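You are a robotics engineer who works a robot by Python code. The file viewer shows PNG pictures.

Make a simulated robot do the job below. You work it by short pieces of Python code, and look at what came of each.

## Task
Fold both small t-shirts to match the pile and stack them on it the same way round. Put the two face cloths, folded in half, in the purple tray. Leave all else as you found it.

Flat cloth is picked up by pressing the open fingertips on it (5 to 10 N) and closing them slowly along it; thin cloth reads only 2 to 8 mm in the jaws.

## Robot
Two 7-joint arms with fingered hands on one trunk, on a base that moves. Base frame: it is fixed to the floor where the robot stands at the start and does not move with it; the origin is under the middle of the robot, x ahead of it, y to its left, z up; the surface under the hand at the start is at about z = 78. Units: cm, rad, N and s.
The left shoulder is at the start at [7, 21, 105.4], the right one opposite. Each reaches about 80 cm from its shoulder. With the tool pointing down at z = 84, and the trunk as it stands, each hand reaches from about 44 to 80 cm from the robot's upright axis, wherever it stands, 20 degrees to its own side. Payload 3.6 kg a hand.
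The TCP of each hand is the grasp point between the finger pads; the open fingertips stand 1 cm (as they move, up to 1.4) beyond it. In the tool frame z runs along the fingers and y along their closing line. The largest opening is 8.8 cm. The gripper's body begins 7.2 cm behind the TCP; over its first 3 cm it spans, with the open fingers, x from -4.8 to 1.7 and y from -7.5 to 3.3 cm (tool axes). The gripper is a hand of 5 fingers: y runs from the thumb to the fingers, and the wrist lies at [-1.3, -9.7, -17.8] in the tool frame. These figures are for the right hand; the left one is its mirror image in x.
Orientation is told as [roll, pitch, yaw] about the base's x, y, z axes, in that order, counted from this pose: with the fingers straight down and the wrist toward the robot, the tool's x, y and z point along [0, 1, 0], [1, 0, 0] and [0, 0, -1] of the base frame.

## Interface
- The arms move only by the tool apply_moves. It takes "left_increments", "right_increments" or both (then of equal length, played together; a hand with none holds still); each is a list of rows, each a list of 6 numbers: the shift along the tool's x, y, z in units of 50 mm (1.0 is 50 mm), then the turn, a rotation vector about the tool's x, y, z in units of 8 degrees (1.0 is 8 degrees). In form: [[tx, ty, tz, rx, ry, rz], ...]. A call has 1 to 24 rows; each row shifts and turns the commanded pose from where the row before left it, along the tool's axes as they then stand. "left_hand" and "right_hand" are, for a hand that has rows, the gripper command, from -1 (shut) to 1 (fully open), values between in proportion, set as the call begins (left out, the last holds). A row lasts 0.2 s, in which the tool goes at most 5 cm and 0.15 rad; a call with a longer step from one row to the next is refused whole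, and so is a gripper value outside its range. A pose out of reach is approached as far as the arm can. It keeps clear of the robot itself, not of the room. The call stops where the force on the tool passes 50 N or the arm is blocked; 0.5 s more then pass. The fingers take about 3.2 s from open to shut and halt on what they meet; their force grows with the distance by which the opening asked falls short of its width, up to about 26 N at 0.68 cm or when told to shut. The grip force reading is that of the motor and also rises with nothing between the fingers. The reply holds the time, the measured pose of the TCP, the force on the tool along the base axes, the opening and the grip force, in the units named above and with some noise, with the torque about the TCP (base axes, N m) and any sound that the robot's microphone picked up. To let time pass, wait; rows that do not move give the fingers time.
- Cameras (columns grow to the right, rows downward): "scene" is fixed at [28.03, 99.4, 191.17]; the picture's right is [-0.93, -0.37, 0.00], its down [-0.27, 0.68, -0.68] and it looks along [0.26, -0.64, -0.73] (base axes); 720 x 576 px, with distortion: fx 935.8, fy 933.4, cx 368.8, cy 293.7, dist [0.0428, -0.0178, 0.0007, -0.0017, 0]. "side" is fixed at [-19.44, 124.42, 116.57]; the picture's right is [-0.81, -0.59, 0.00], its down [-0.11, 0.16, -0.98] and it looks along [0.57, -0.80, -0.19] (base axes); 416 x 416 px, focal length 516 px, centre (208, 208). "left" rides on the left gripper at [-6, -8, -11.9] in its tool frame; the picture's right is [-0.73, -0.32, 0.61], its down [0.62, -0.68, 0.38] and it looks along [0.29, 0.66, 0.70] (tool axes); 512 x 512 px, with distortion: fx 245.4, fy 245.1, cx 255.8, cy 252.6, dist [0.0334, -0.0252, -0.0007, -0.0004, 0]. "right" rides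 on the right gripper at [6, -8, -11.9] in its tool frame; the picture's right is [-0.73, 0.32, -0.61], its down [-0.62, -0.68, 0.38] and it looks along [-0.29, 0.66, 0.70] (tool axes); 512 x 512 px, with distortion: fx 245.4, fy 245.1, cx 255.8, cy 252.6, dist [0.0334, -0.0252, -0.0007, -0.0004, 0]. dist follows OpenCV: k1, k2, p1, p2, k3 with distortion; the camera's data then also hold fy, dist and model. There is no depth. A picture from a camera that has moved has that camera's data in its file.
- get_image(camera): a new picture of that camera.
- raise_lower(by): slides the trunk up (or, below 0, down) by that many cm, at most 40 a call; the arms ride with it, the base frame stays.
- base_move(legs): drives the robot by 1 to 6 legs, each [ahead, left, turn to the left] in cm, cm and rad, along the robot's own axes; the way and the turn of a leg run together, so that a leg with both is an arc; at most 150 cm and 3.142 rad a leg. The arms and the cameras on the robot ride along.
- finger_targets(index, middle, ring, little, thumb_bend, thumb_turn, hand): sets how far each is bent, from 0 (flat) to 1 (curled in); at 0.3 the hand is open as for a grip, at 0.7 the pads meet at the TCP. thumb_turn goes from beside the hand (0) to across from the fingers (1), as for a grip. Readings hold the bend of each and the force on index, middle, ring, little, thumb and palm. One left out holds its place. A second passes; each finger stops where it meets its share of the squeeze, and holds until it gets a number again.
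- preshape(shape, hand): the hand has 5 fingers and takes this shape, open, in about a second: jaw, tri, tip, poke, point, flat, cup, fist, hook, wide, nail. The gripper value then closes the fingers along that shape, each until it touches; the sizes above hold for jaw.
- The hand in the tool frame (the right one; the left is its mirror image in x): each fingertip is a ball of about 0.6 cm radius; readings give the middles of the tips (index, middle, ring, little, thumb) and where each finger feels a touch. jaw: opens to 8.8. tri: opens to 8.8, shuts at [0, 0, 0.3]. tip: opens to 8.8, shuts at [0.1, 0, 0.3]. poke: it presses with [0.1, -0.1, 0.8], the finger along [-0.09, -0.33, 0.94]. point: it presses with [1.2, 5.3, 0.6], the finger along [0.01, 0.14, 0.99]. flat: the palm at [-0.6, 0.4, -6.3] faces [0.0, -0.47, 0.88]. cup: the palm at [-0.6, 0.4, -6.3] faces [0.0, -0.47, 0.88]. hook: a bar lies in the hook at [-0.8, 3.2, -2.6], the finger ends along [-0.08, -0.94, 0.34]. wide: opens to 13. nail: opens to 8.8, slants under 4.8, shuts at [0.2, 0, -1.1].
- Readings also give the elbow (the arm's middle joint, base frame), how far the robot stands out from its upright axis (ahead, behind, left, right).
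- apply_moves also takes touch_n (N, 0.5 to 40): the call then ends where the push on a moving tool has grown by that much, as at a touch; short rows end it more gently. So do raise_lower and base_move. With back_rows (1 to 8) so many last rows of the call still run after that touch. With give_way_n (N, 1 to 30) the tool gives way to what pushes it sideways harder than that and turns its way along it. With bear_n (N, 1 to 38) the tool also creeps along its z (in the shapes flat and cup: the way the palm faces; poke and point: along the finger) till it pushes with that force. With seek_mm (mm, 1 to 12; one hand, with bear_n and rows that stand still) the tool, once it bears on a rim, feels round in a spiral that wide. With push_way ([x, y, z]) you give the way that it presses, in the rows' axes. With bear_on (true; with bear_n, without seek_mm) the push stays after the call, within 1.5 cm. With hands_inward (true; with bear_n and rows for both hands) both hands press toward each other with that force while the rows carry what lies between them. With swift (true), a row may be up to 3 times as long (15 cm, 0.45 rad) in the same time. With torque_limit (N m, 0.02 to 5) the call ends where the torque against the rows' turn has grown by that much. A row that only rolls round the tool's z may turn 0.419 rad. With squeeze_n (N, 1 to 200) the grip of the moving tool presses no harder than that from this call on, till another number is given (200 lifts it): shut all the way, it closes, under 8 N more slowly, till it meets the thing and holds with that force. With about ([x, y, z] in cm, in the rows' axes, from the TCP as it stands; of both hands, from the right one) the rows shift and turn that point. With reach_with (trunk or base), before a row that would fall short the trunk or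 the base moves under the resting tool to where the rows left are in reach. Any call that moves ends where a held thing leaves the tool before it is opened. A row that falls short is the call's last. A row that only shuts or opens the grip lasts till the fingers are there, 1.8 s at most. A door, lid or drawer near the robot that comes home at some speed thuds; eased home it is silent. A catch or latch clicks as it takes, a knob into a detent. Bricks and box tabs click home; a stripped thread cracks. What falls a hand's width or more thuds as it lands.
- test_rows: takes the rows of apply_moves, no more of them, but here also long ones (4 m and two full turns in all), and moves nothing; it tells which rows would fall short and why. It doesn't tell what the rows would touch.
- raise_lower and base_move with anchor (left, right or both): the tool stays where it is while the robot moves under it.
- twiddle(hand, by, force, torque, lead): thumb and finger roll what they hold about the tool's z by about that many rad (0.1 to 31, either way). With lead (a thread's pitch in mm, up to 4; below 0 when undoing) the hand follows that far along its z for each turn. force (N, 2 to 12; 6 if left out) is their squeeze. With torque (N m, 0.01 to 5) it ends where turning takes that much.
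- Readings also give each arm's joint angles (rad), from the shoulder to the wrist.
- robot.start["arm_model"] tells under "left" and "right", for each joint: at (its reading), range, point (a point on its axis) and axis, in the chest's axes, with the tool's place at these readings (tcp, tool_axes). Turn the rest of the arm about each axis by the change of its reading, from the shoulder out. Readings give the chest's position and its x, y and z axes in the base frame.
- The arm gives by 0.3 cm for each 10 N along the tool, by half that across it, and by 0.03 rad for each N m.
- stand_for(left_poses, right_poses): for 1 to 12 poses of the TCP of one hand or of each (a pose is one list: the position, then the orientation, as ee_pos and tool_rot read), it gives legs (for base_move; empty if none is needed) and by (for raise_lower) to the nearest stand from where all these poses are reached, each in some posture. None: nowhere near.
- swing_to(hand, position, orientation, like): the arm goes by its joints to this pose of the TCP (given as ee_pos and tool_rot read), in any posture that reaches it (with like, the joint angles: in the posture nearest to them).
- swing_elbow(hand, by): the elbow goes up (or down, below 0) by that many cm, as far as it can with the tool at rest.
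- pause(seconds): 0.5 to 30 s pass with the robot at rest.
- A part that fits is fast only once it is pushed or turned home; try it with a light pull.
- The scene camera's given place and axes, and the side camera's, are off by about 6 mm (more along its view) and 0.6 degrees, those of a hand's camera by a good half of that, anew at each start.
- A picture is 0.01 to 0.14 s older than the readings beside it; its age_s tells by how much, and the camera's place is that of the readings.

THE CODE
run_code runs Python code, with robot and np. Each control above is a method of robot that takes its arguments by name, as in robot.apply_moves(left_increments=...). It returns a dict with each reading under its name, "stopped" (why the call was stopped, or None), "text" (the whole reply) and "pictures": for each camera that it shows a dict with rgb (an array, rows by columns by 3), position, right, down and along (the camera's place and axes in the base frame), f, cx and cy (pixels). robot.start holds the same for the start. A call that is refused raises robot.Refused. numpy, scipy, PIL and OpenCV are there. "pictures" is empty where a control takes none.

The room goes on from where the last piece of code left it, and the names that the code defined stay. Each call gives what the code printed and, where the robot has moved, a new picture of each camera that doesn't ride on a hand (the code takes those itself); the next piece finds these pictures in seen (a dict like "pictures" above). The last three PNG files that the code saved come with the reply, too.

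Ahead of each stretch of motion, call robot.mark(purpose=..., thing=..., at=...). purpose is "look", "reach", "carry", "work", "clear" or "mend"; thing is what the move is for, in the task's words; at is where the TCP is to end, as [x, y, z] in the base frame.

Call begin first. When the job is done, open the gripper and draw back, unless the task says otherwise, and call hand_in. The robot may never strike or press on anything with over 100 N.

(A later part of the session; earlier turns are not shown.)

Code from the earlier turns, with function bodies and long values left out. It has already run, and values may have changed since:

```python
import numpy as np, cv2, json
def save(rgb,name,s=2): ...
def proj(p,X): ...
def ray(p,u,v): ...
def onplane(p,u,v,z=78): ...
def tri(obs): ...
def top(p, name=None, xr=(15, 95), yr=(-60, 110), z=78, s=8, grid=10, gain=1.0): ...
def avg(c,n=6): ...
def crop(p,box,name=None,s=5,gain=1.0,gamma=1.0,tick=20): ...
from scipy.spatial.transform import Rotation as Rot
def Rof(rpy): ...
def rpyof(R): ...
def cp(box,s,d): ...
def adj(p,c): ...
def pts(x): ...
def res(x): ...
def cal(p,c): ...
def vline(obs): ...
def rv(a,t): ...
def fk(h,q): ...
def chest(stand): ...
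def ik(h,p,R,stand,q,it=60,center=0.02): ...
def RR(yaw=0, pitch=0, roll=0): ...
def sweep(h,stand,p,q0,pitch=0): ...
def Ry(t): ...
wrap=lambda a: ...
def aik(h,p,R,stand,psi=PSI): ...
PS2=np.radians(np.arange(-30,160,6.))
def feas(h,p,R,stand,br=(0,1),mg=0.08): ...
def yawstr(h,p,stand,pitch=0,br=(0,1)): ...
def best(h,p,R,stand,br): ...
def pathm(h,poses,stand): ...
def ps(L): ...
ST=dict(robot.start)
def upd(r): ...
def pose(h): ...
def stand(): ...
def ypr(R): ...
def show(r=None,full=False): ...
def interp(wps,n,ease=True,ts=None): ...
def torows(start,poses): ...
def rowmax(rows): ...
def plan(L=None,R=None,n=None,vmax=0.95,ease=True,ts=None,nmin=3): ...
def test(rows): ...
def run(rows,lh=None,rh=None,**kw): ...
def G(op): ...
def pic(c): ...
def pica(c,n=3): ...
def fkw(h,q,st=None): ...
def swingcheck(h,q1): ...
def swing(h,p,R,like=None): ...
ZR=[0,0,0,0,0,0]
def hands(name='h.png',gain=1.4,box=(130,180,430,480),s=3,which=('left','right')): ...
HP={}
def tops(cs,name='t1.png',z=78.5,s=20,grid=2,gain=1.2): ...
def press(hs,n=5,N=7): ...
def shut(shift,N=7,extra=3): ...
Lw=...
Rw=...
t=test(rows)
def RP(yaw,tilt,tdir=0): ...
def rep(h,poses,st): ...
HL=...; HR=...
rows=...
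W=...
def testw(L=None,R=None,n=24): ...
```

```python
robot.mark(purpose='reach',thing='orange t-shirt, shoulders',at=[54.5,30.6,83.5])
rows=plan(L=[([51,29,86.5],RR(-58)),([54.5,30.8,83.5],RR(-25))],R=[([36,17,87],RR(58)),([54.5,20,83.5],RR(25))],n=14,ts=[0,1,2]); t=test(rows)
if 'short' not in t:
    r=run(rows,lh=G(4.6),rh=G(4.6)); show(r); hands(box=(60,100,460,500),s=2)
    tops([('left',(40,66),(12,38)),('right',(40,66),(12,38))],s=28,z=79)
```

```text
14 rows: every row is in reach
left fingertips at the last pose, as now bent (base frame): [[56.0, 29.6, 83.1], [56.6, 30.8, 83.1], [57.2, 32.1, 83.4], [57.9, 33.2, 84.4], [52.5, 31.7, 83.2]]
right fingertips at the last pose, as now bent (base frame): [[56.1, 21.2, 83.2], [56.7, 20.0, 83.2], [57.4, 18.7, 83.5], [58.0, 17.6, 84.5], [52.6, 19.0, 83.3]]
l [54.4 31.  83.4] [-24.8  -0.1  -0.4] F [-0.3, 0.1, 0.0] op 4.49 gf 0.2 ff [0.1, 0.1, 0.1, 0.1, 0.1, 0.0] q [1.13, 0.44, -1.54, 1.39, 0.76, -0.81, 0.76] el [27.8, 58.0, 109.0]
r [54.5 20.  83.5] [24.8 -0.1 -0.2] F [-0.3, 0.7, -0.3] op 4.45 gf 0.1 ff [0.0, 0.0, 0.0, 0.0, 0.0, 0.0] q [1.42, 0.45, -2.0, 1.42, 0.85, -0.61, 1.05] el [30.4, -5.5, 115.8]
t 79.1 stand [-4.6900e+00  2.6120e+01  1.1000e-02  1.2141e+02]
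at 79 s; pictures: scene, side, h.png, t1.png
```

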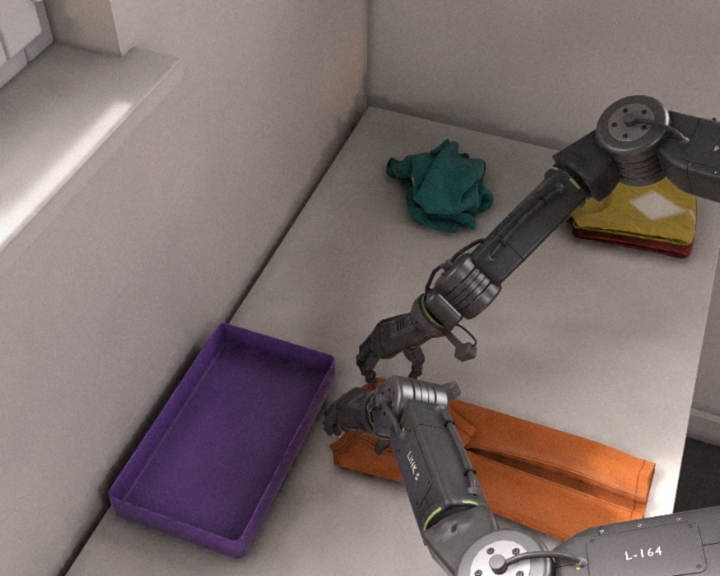

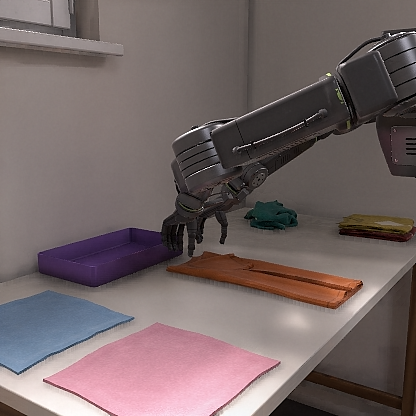

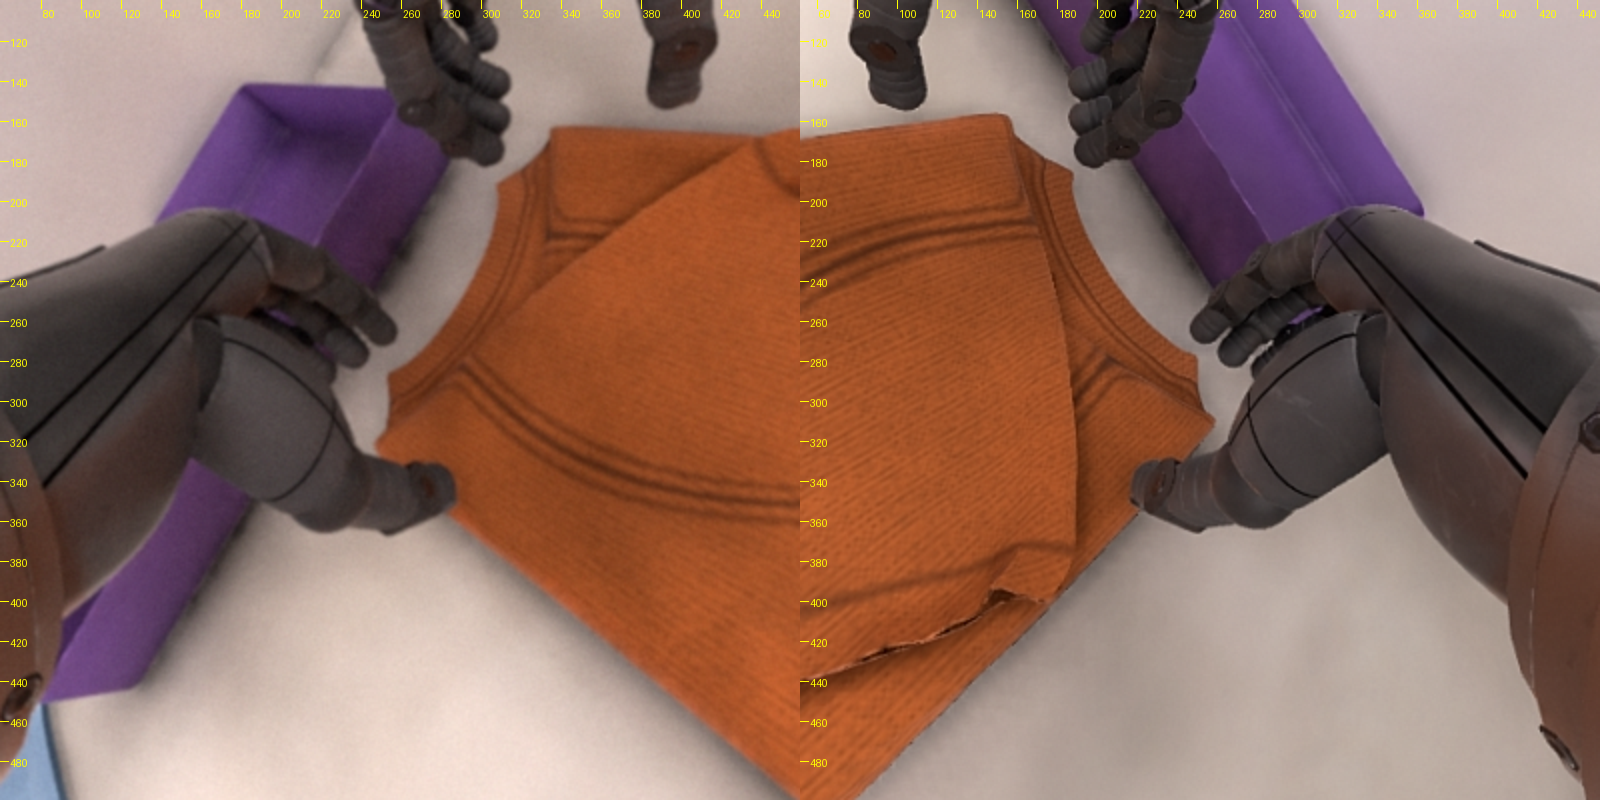

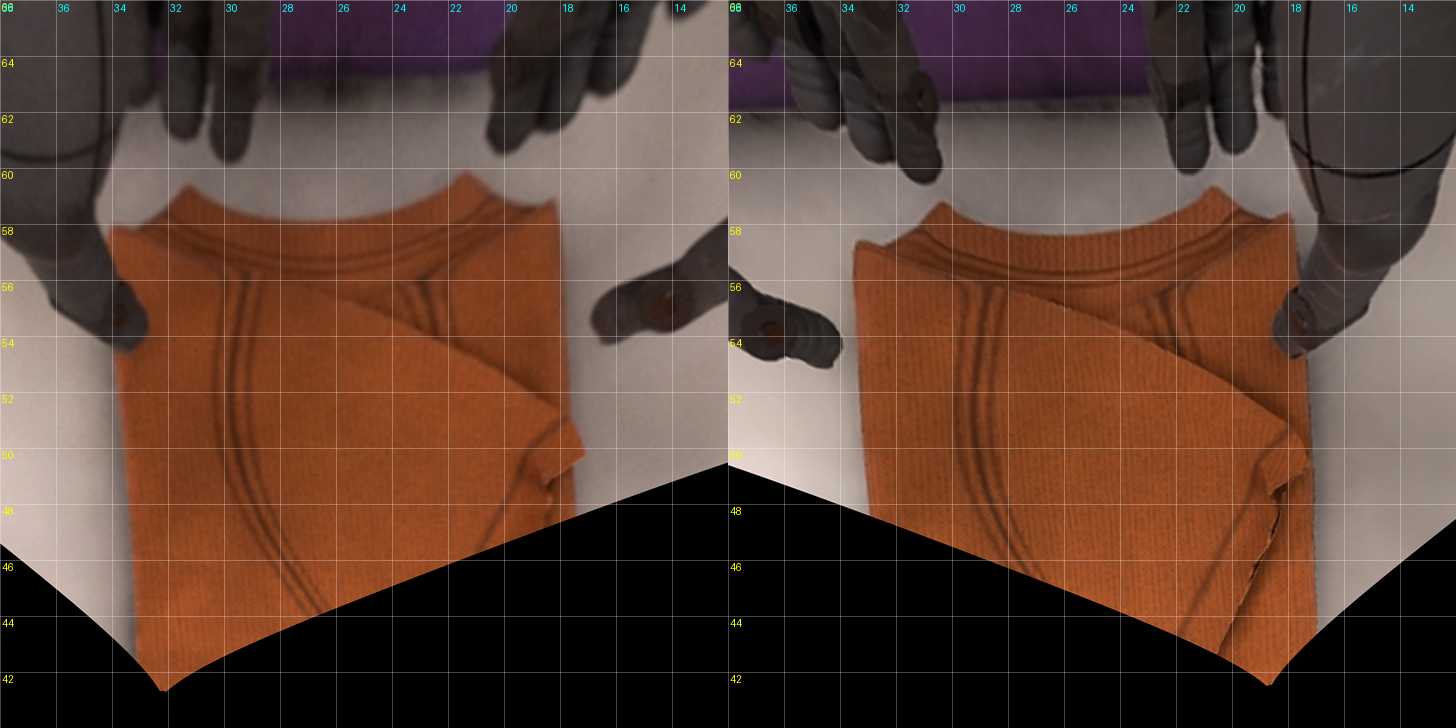

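```python
def shutv(shift,N=7,extra=3):
    """shift: {hand: base-frame (dx,dy)} while closing"""
    op=max(ST[h+'_opening'] for h in shift); n=max(2,int(round(op/2.75/0.2)))
    a={}
    for h,s in shift.items():
        t=pose(h)[1].T@np.array([s[0],s[1],0])/5/n
        a[h+'_increments']=[[float(t[0]),float(t[1]),float(t[2]),0,0,0]]*n+[ZR]*extra; a[h+'_hand']=-1
    return upd(robot.apply_moves(**a,bear_n=N))
r=run(plan(L=[([54.3,31.0,79.8],RR(-25))],R=[([54.1,20.8,79.8],RR(25))],n=5))
r=press(['left','right'],n=6); show(r)
r=shutv({'left':(-1.5,-0.2),'right':(-1.5,0.2)}); show(r); hands()
```

```text
l [54.3 30.9 79.3] [-24.8  -0.   -0.1] F [0.6, -0.4, 8.7] op 4.62 gf 0.1 ff [0.0, 0.0, 0.0, 0.1, 0.0, 0.1] q [1.06, 0.39, -1.55, 1.27, 0.71, -0.73, 0.74] el [27.3, 56.5, 107.0]
r [54.  20.8 79.3] [24.8 -0.3 -0.2] F [1.4, 0.8, 7.2] op 4.62 gf 0.0 ff [0.0, 0.1, 0.1, 0.1, 0.0, 0.0] q [1.31, 0.39, -1.98, 1.31, 0.78, -0.57, 1.07] el [30.3, -3.8, 112.8]
t 83.1 stand [-4.9000e+00  2.6120e+01  1.1000e-02  1.2142e+02]
l [52.9 30.7 79.3] [-24.8   0.3   0. ] F [0.5, 0.5, 6.4] op 0.0 gf 26.0 ff [0.0, 0.1, 0.0, 0.1, 0.0, 0.0] q [1.03, 0.42, -1.54, 1.35, 0.65, -0.76, 0.8] el [26.7, 57.3, 106.6]
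r [52.6 21.  79.3] [24.9 -0.1 -0.2] F [0.0, -0.3, 5.8] op 0.0 gf 25.9 ff [0.0, 0.0, 0.0, 0.0, 0.0, 0.1] q [1.3, 0.42, -1.96, 1.39, 0.7, -0.61, 1.13] el [29.9, -4.7, 112.5]
t 86.0 stand [-4.8800e+00  2.6120e+01  1.1000e-02  1.2141e+02]
at 87 s; pictures: scene, side, h.png
```

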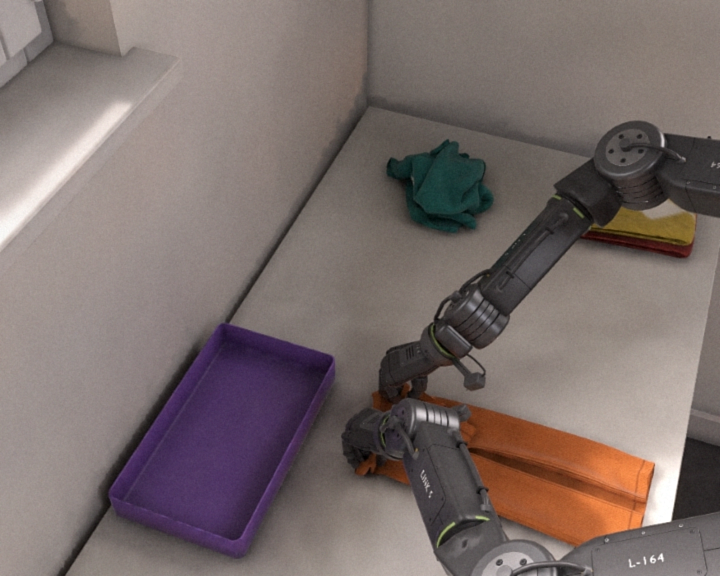

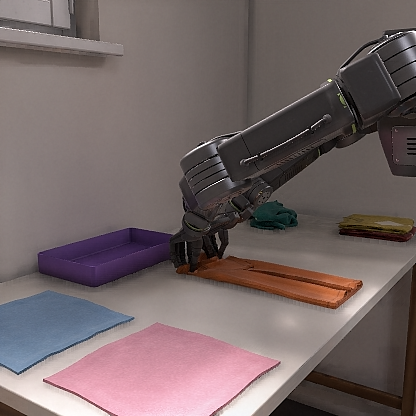

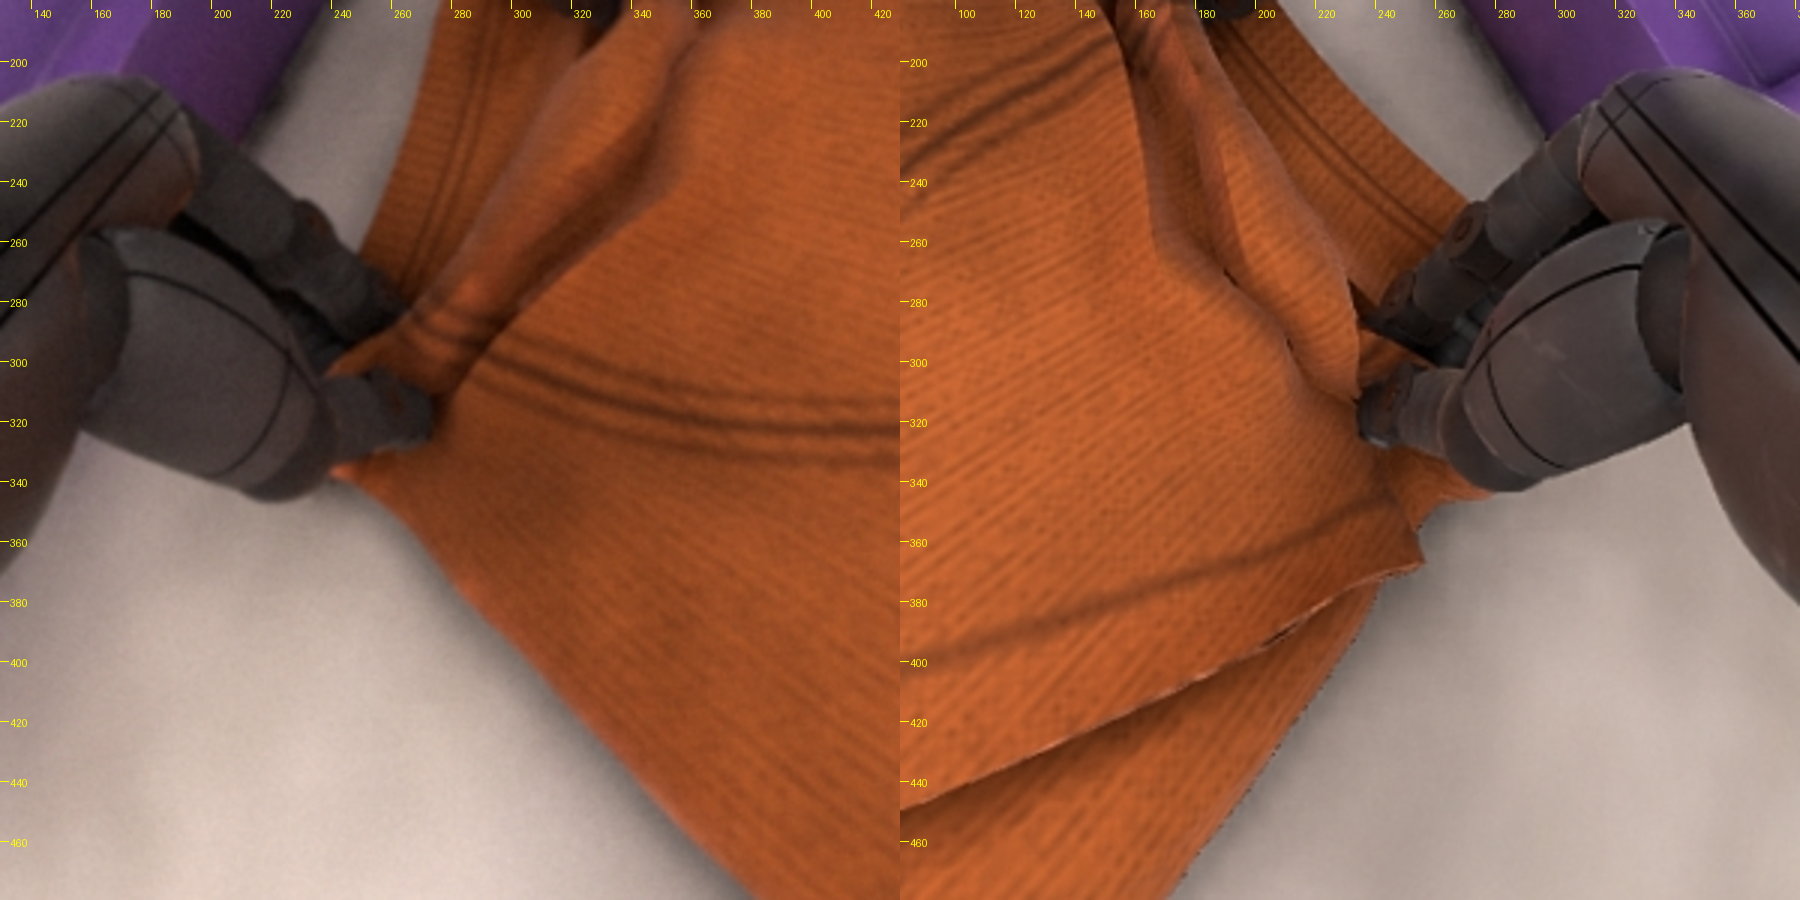

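```python
robot.mark(purpose='work',thing='orange t-shirt, fold in half',at=[21.8,29.7,81.6])
arc=[(51.4,83.3,3),(46.6,88.3,8),(40.5,90.8,14),(32.5,90.3,21),(25.5,87,27),(21.8,81.7,30)]
Lw=[([x+0.1,30.7-(52.8-x)/31*1.1,z],RP(-25,t)) for x,z,t in arc]
Rw=[([x,21.0-(52.8-x)/31*1.1,z],RP(25,t)) for x,z,t in arc]
rows=plan(L=Lw,R=Rw,n=20); t=test(rows)
if 'short' not in t:
    r=run(rows); show(r); hands(box=(60,100,460,500),s=2)
    tops([('scene',(5,50),(5,45)),('side',(5,50),(5,45))],s=18,z=79,grid=5)
```

```text
20 rows: every row is in reach
left fingertips at the last pose, as now bent (base frame): [[21.9, 29.0, 81.1], [22.5, 30.4, 81.2], [22.7, 31.9, 81.7], [22.7, 32.9, 83.0], [21.1, 30.3, 80.7]]
right fingertips at the last pose, as now bent (base frame): [[21.9, 20.3, 81.1], [22.6, 19.2, 81.3], [22.5, 17.6, 81.8], [22.7, 16.5, 83.0], [21.2, 19.0, 80.8]]
l [21.9 29.6 81.4] [-28.3  26.9  13.6] F [1.2, 0.2, -0.4] op 0.0 gf 26.5 ff [0.0, 0.0, 0.0, 0.1, 0.0, 0.0] q [-0.09, 0.65, -1.33, 2.23, -1.03, -1.14, 1.11] el [-0.1, 63.5, 95.3]
r [21.8 19.8 81.4] [ 28.5  27.2 -13.6] F [1.3, -1.8, 0.9] op 0.0 gf 26.0 ff [0.0, 0.0, 0.0, 0.0, 0.0, 0.0] q [-0.04, 0.77, -1.4, 2.27, -1.04, -1.17, 1.22] el [1.9, -14.2, 97.4]
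t 92.3 stand [-5.0600e+00  2.6110e+01  1.1000e-02  1.2137e+02]
at 93 s; pictures: scene, side, h.png, t1.png
```

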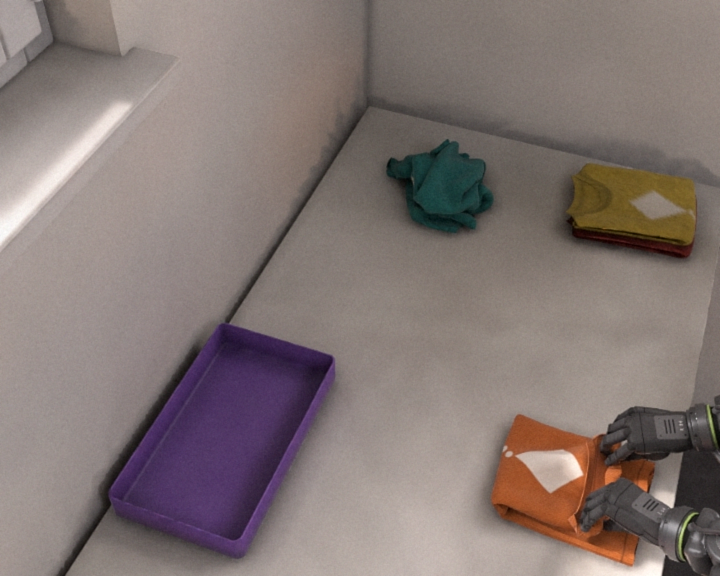

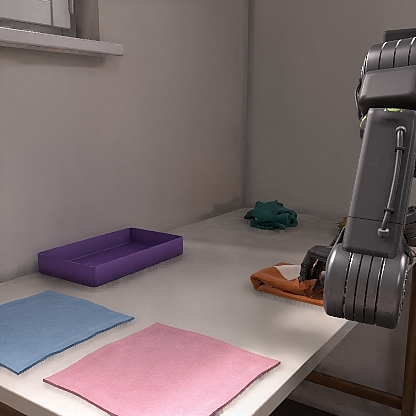

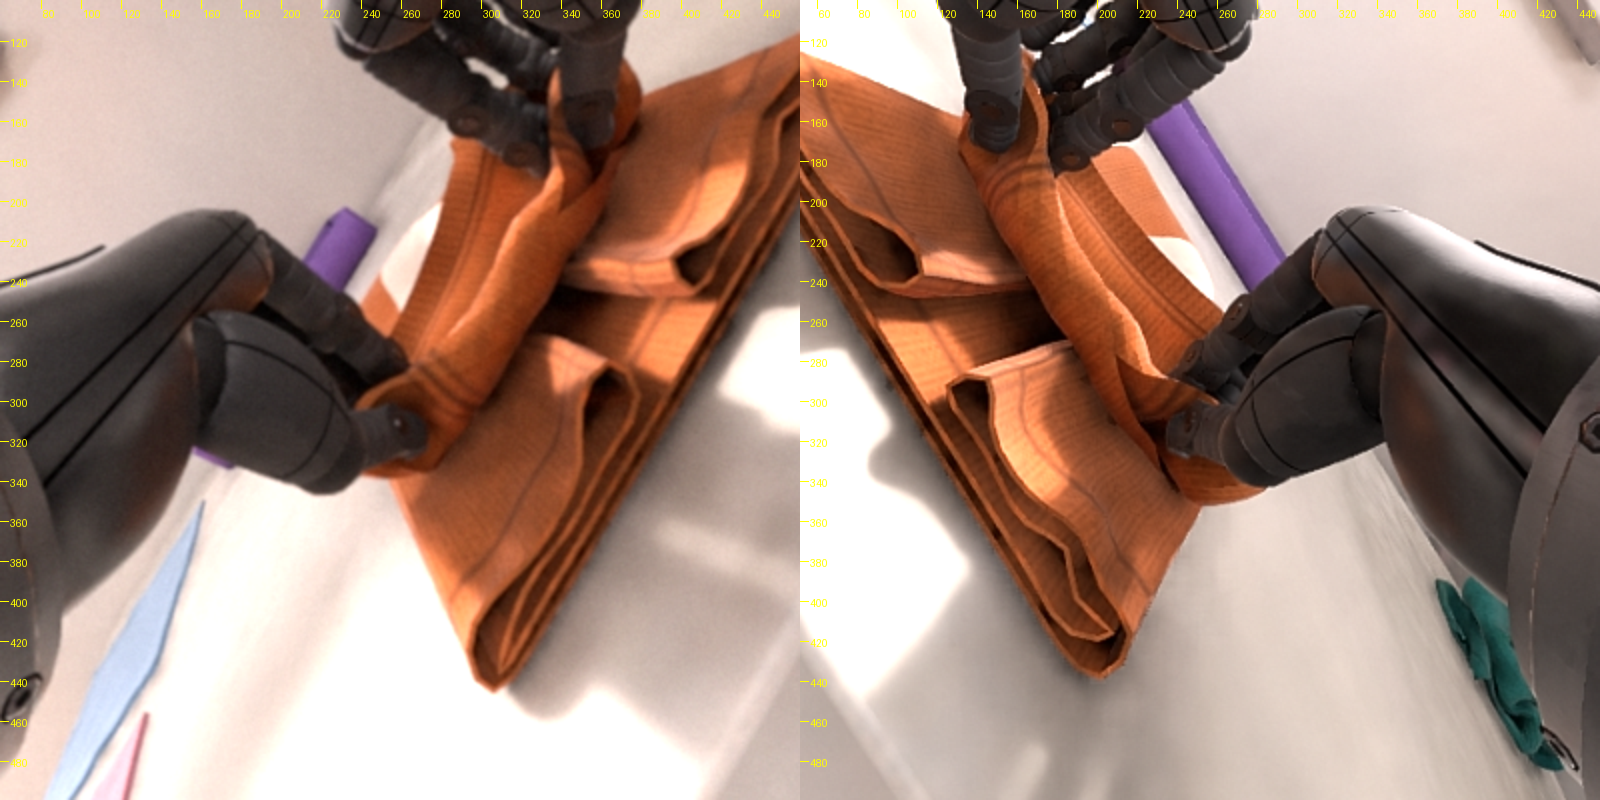

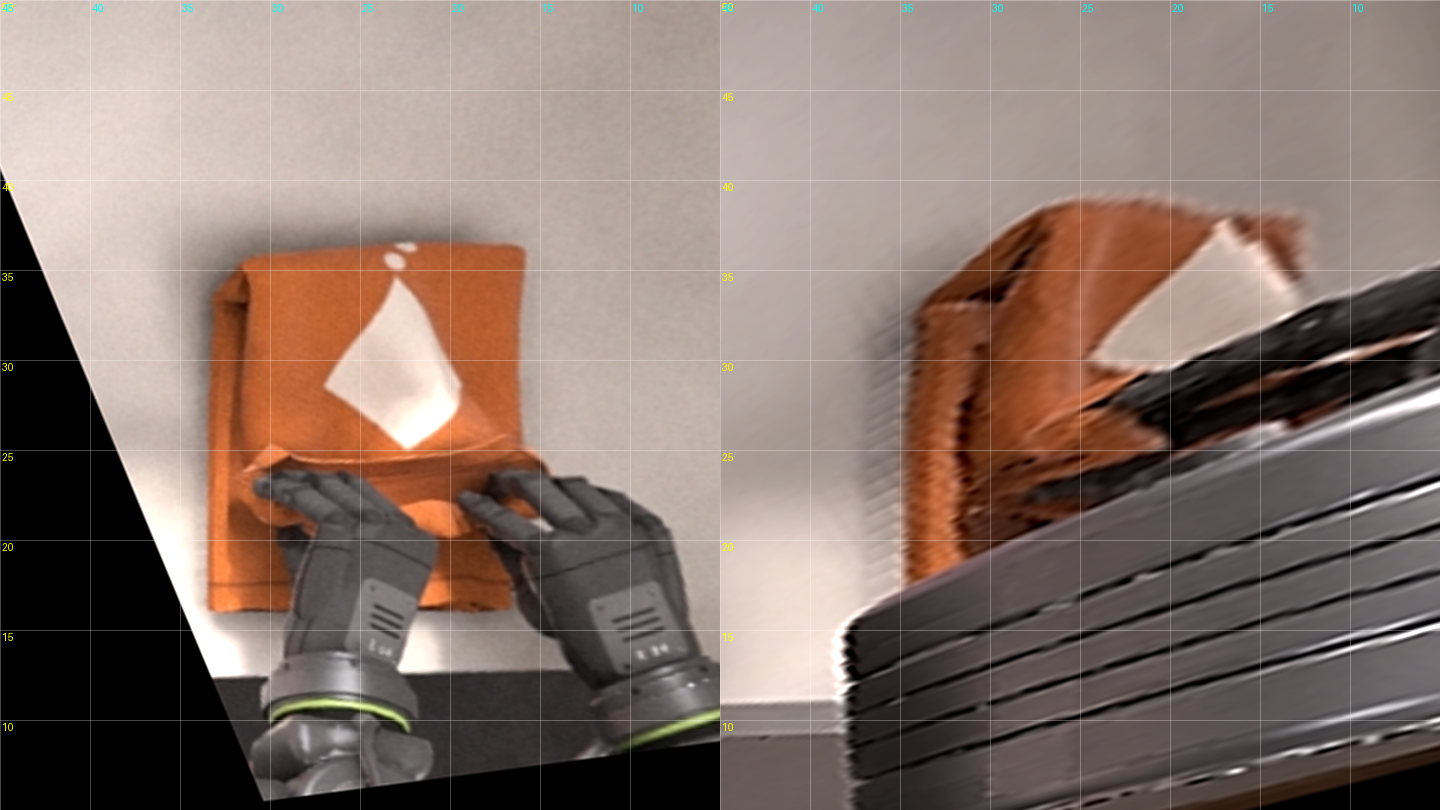

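```python
robot.mark(purpose='clear',thing='orange t-shirt',at=[26,29.8,85.5])
Lw=[([21.3,29.6,81.5],RP(-25,30)),([20.5,29.7,84.5],RP(-25,25)),([26,29.8,85.8],RP(-25,14))]
Rw=[([21.2,19.8,81.5],RP(25,30)),([20.4,19.7,84.5],RP(25,25)),([26,19.6,85.8],RP(25,14))]
rows=plan(L=Lw,R=Rw,n=12,ts=[0,1.2,2.2,3.4],ease=False); t=test(rows)
if 'short' not in t:
    r=run(rows,lh=G(3.2),rh=G(3.2)); show(r); hands(box=(60,100,460,500),s=2)
    tops([('scene',(5,50),(5,45)),('side',(5,50),(5,45))],s=18,z=80,grid=5)
```

```text
12 rows: every row is in reach
left fingertips at the last pose, as now bent (base frame): [[26.0, 29.2, 85.5], [26.5, 30.6, 85.5], [26.9, 32.0, 85.9], [27.2, 33.1, 87.1], [25.1, 30.4, 85.4]]
right fingertips at the last pose, as now bent (base frame): [[26.0, 20.1, 85.5], [26.8, 18.8, 85.6], [26.7, 17.4, 86.1], [27.3, 16.3, 87.1], [25.3, 18.9, 85.4]]
l [26.  29.8 85.8] [-25.9  12.7   6.4] F [0.1, 0.7, -0.4] op 3.2 gf 0.0 ff [0.0, 0.1, 0.0, 0.1, 0.0, 0.0] q [-0.11, 0.5, -0.96, 2.42, -0.39, -1.27, 0.59] el [0.1, 59.8, 93.4]
r [26.1 19.6 85.8] [25.6 12.7 -6.2] F [0.1, -0.7, -0.1] op 3.37 gf 0.3 ff [0.0, 0.0, 0.0, 0.1, 0.0, 0.1] q [0.0, 0.7, -1.05, 2.47, -0.35, -1.28, 0.8] el [3.8, -12.8, 96.4]
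t 95.6 stand [-5.0500e+00  2.6110e+01  1.1000e-02  1.2142e+02]
at 96 s; pictures: scene, side, h.png, t1.png
```

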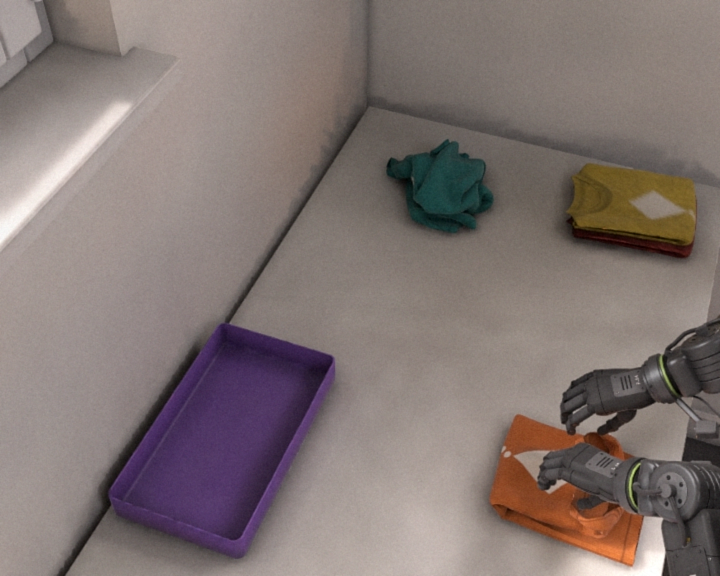

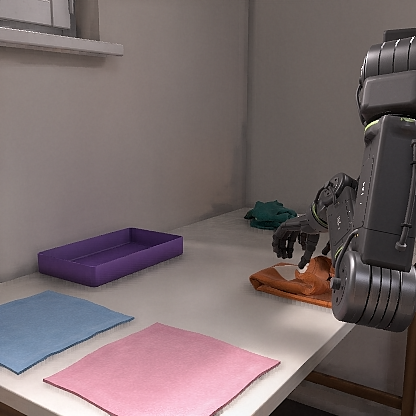

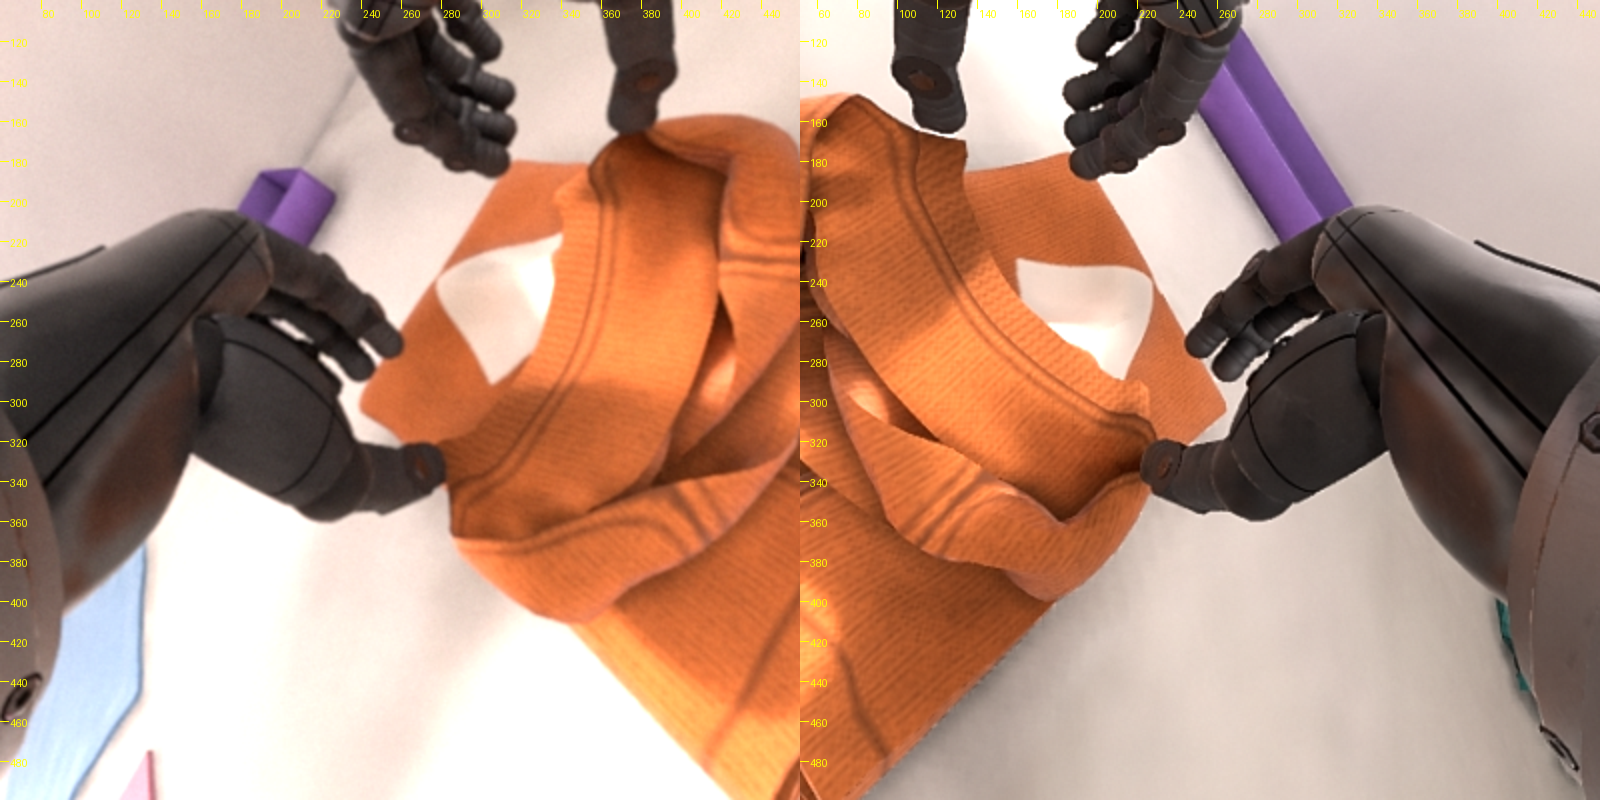

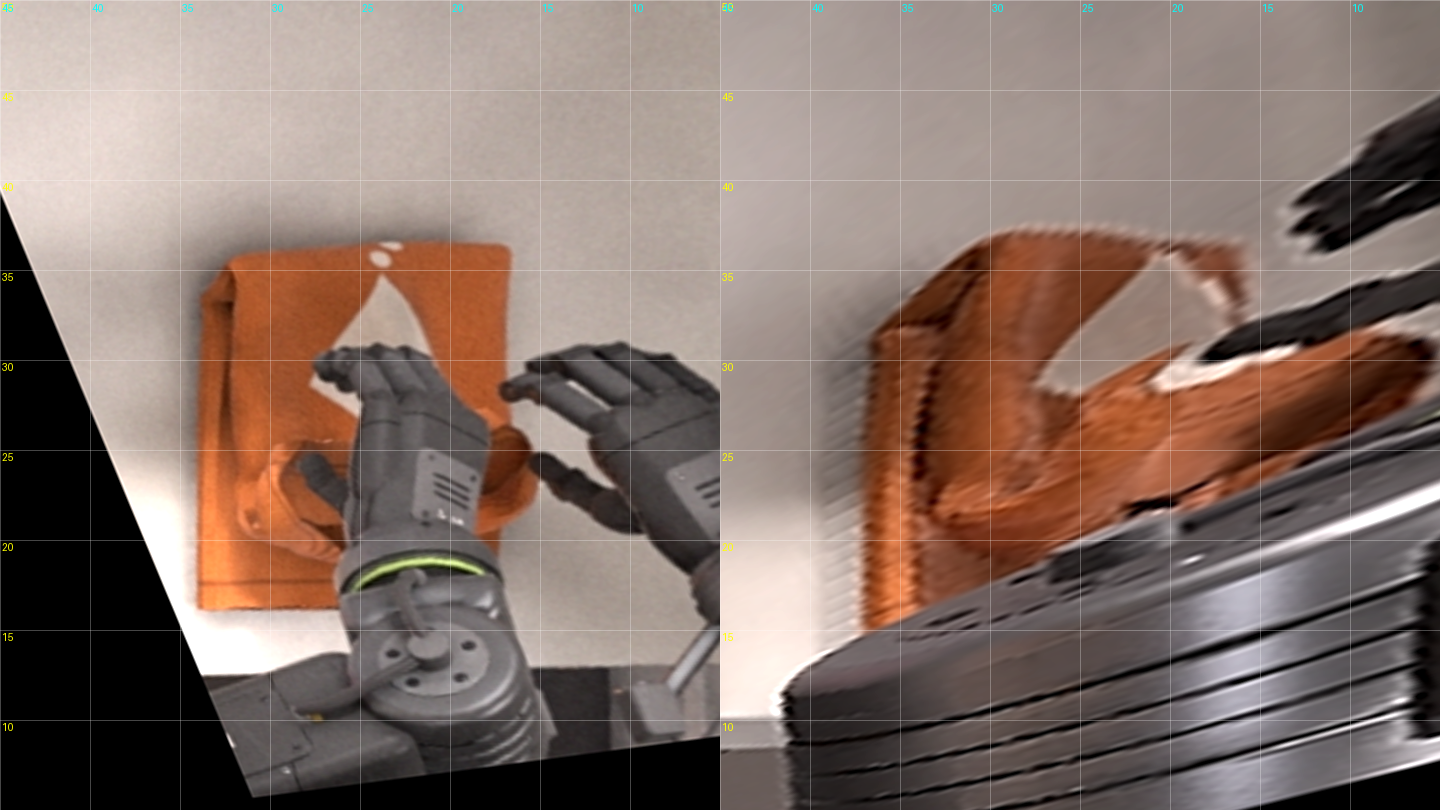

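```python
def hp(c,u,v,box=(60,100,460,500),s=2):
    if c=='left': return (HP[c],box[0]+u/s-.5,box[1]+v/s-.5)
    w=(box[2]-box[0])*s
    return (HP[c],512-box[2]+(u-w)/s-.5,box[1]+v/s-.5)
print('collar R',tri([hp('left',556,192),hp('right',1148,382)]))
print('diamond tip',tri([hp('left',492,384),hp('right',1126,378)]))
print('diamond left',tri([hp('left',437,285),hp('right',1017,259)]))
for z in (82,83,84): print(onplane(*hp('right',966,142),z))
def strokeW(y,yaw,y2=None):
    return [([29.5,y,84.5],RP(yaw,12)),([29.5,y,81.6],RP(yaw,12)),([24,y,81.3],RP(yaw,14)),([17.5,y,81.0],RP(yaw,16)),([15.5,y,83.5],RP(yaw,16))]
rows=plan(L=strokeW(29.3,-25),R=strokeW(19.9,25),n=20,ts=[0,1,1.9,3.5,5.3,6.2]); t=test(rows)
```

```text
collar R (array([28.05300716, 20.62794842, 82.95869286]), [0.14180471706530084, 0.1418047170653078])
diamond tip (array([-53.83142749,  25.10347003, 158.46247951]), [1.8996986381421908, 1.8996986381421808])
diamond left (array([23.06721417, 25.85022032, 87.2457206 ]), [1.49116792947197, 1.4911679294719684])
[27.26901767 31.66012263 82.        ]
[26.22649112 30.88319601 83.        ]
[25.18396458 30.10626939 84.        ]
20 rows: every row is in reach
left fingertips at the last pose, as now bent (base frame): [[17.3, 27.9, 83.6], [17.9, 29.2, 83.9], [18.4, 30.4, 84.2], [18.7, 31.5, 85.6], [13.5, 30.2, 82.8]]
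right fingertips at the last pose, as now bent (base frame): [[17.3, 21.3, 83.7], [17.8, 20.0, 83.9], [18.4, 18.8, 84.2], [18.8, 17.7, 85.5], [13.5, 19.0, 82.7]]
at 96 s; pictures: scene, side
```

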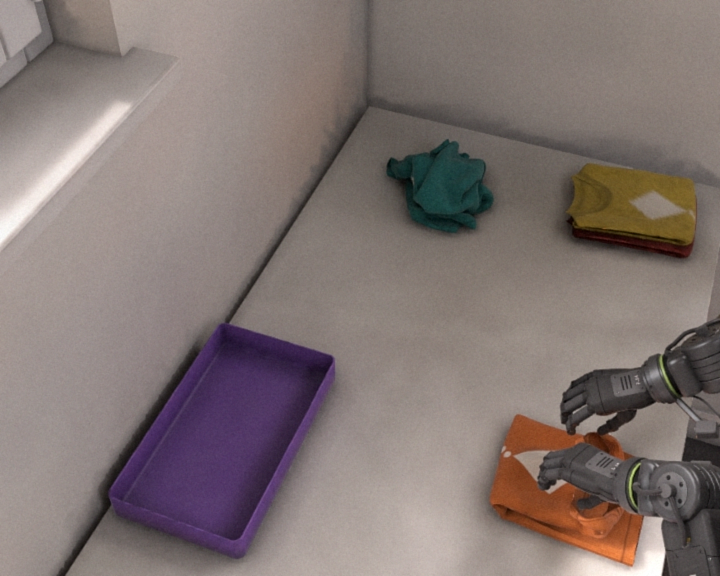

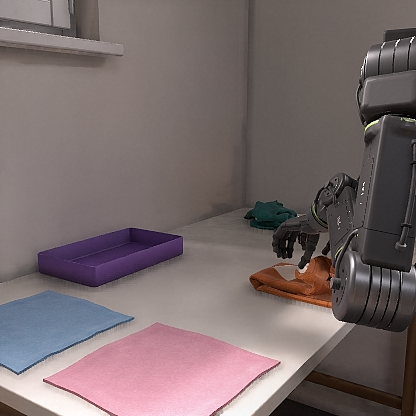

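```python
def strokeW(y,yaw,x0):
    return [([x0,y,85.3],RP(yaw,5)),([x0+0.3,y,81.8],RP(yaw,4)),([25.5,y,81.4],RP(yaw,6)),([18.5,y,81.1],RP(yaw,10)),([16,y,81.3],RP(yaw,12)),([14.8,y,84.5],RP(yaw,12))]
rows=plan(L=strokeW(29.2,-25,30.3),R=strokeW(20.2,25,31),n=22,ts=[0,1.1,2.1,3.6,5.4,6.1,6.9]); t=test(rows)
if 'short' not in t:
    robot.mark(purpose='work',thing='orange t-shirt, smooth the collar',at=[14.8,29.2,84.5])
    r=run(rows,lh=G(2.2),rh=G(2.2)); show(r); hands(box=(60,100,460,500),s=2)
    tops([('scene',(5,50),(5,45)),('left',(5,50),(5,45))],s=18,z=80,grid=5)
```

```text
22 rows: right hand would fall short: row 21 (row 21: joint 4 at its end (1 is at the shoulder); short by 0.6 cm and 0.0 rad; the last pose is in reach with the trunk moved by 5.0 cm; with reach_with the robot looks for a place from which the rows are in reach)
left fingertips at the last pose, as now bent (base frame): [[16.6, 27.8, 84.5], [17.2, 29.0, 84.7], [17.7, 30.3, 85.0], [18.2, 31.4, 86.4], [12.8, 30.1, 83.9]]
right fingertips at the last pose, as now bent (base frame): [[16.6, 21.6, 84.6], [17.1, 20.4, 84.7], [17.8, 19.1, 85.0], [18.2, 18.0, 86.2], [12.7, 19.3, 83.9]]
at 96 s; pictures: scene, side
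```

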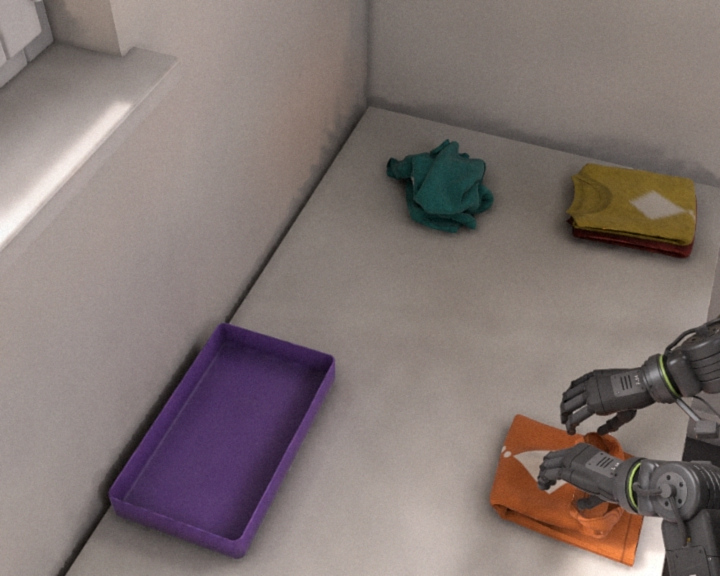

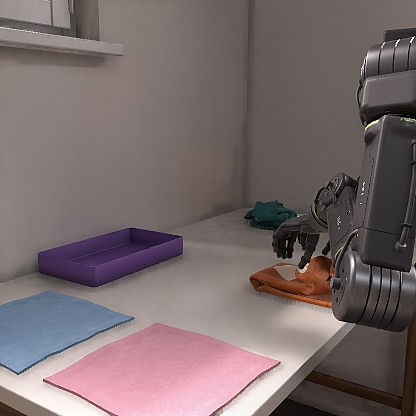

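```python
def strokeW(y,yaw,x0):
    return [([x0,y,85.3],RP(yaw,5)),([x0+0.3,y,81.8],RP(yaw,4)),([25.5,y,81.4],RP(yaw,6)),([18.5,y,81.2],RP(yaw,12)),([16,y,81.4],RP(yaw,16)),([15,y,83.8],RP(yaw,20))]
rows=plan(L=strokeW(29.2,-25,30.3),R=strokeW(20.2,25,31),n=22,ts=[0,1.1,2.1,3.6,5.4,6.1,6.9]); t=test(rows)
if 'short' not in t:
    robot.mark(purpose='work',thing='orange t-shirt, smooth the collar',at=[15,29.2,83.8])
    r=run(rows,lh=G(2.2),rh=G(2.2)); show(r); hands(box=(60,100,460,500),s=2)
    tops([('scene',(5,50),(5,45)),('left',(5,50),(5,45))],s=18,z=80,grid=5)
```

```text
22 rows: every row is in reach
left fingertips at the last pose, as now bent (base frame): [[16.8, 27.8, 84.1], [17.3, 29.0, 84.4], [17.8, 30.3, 84.7], [18.1, 31.4, 86.1], [13.1, 30.1, 82.9]]
right fingertips at the last pose, as now bent (base frame): [[16.7, 21.6, 84.1], [17.3, 20.4, 84.3], [17.9, 19.1, 84.7], [18.1, 18.0, 86.0], [13.1, 19.3, 82.9]]
l [14.9 29.2 83.8] [-26.3  17.8   8.6] F [0.6, 0.7, -1.1] op 2.11 gf 0.1 ff [0.0, 0.0, 0.0, 0.1, 0.0, 0.1] q [-0.49, 0.57, -1.13, 2.41, -0.99, -1.08, 0.81] el [-10.1, 61.4, 96.7]
r [14.9 20.2 83.8] [26.2 18.  -8.6] F [0.9, -1.5, -0.2] op 2.11 gf 0.1 ff [0.1, 0.0, 0.0, 0.0, 0.1, 0.0] q [-0.37, 0.74, -1.24, 2.46, -1.0, -1.18, 0.98] el [-5.7, -13.4, 98.0]
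t 100.6 stand [-5.1400e+00  2.6100e+01  1.1000e-02  1.2133e+02]
at 101 s; pictures: scene, side, h.png, t1.png
```

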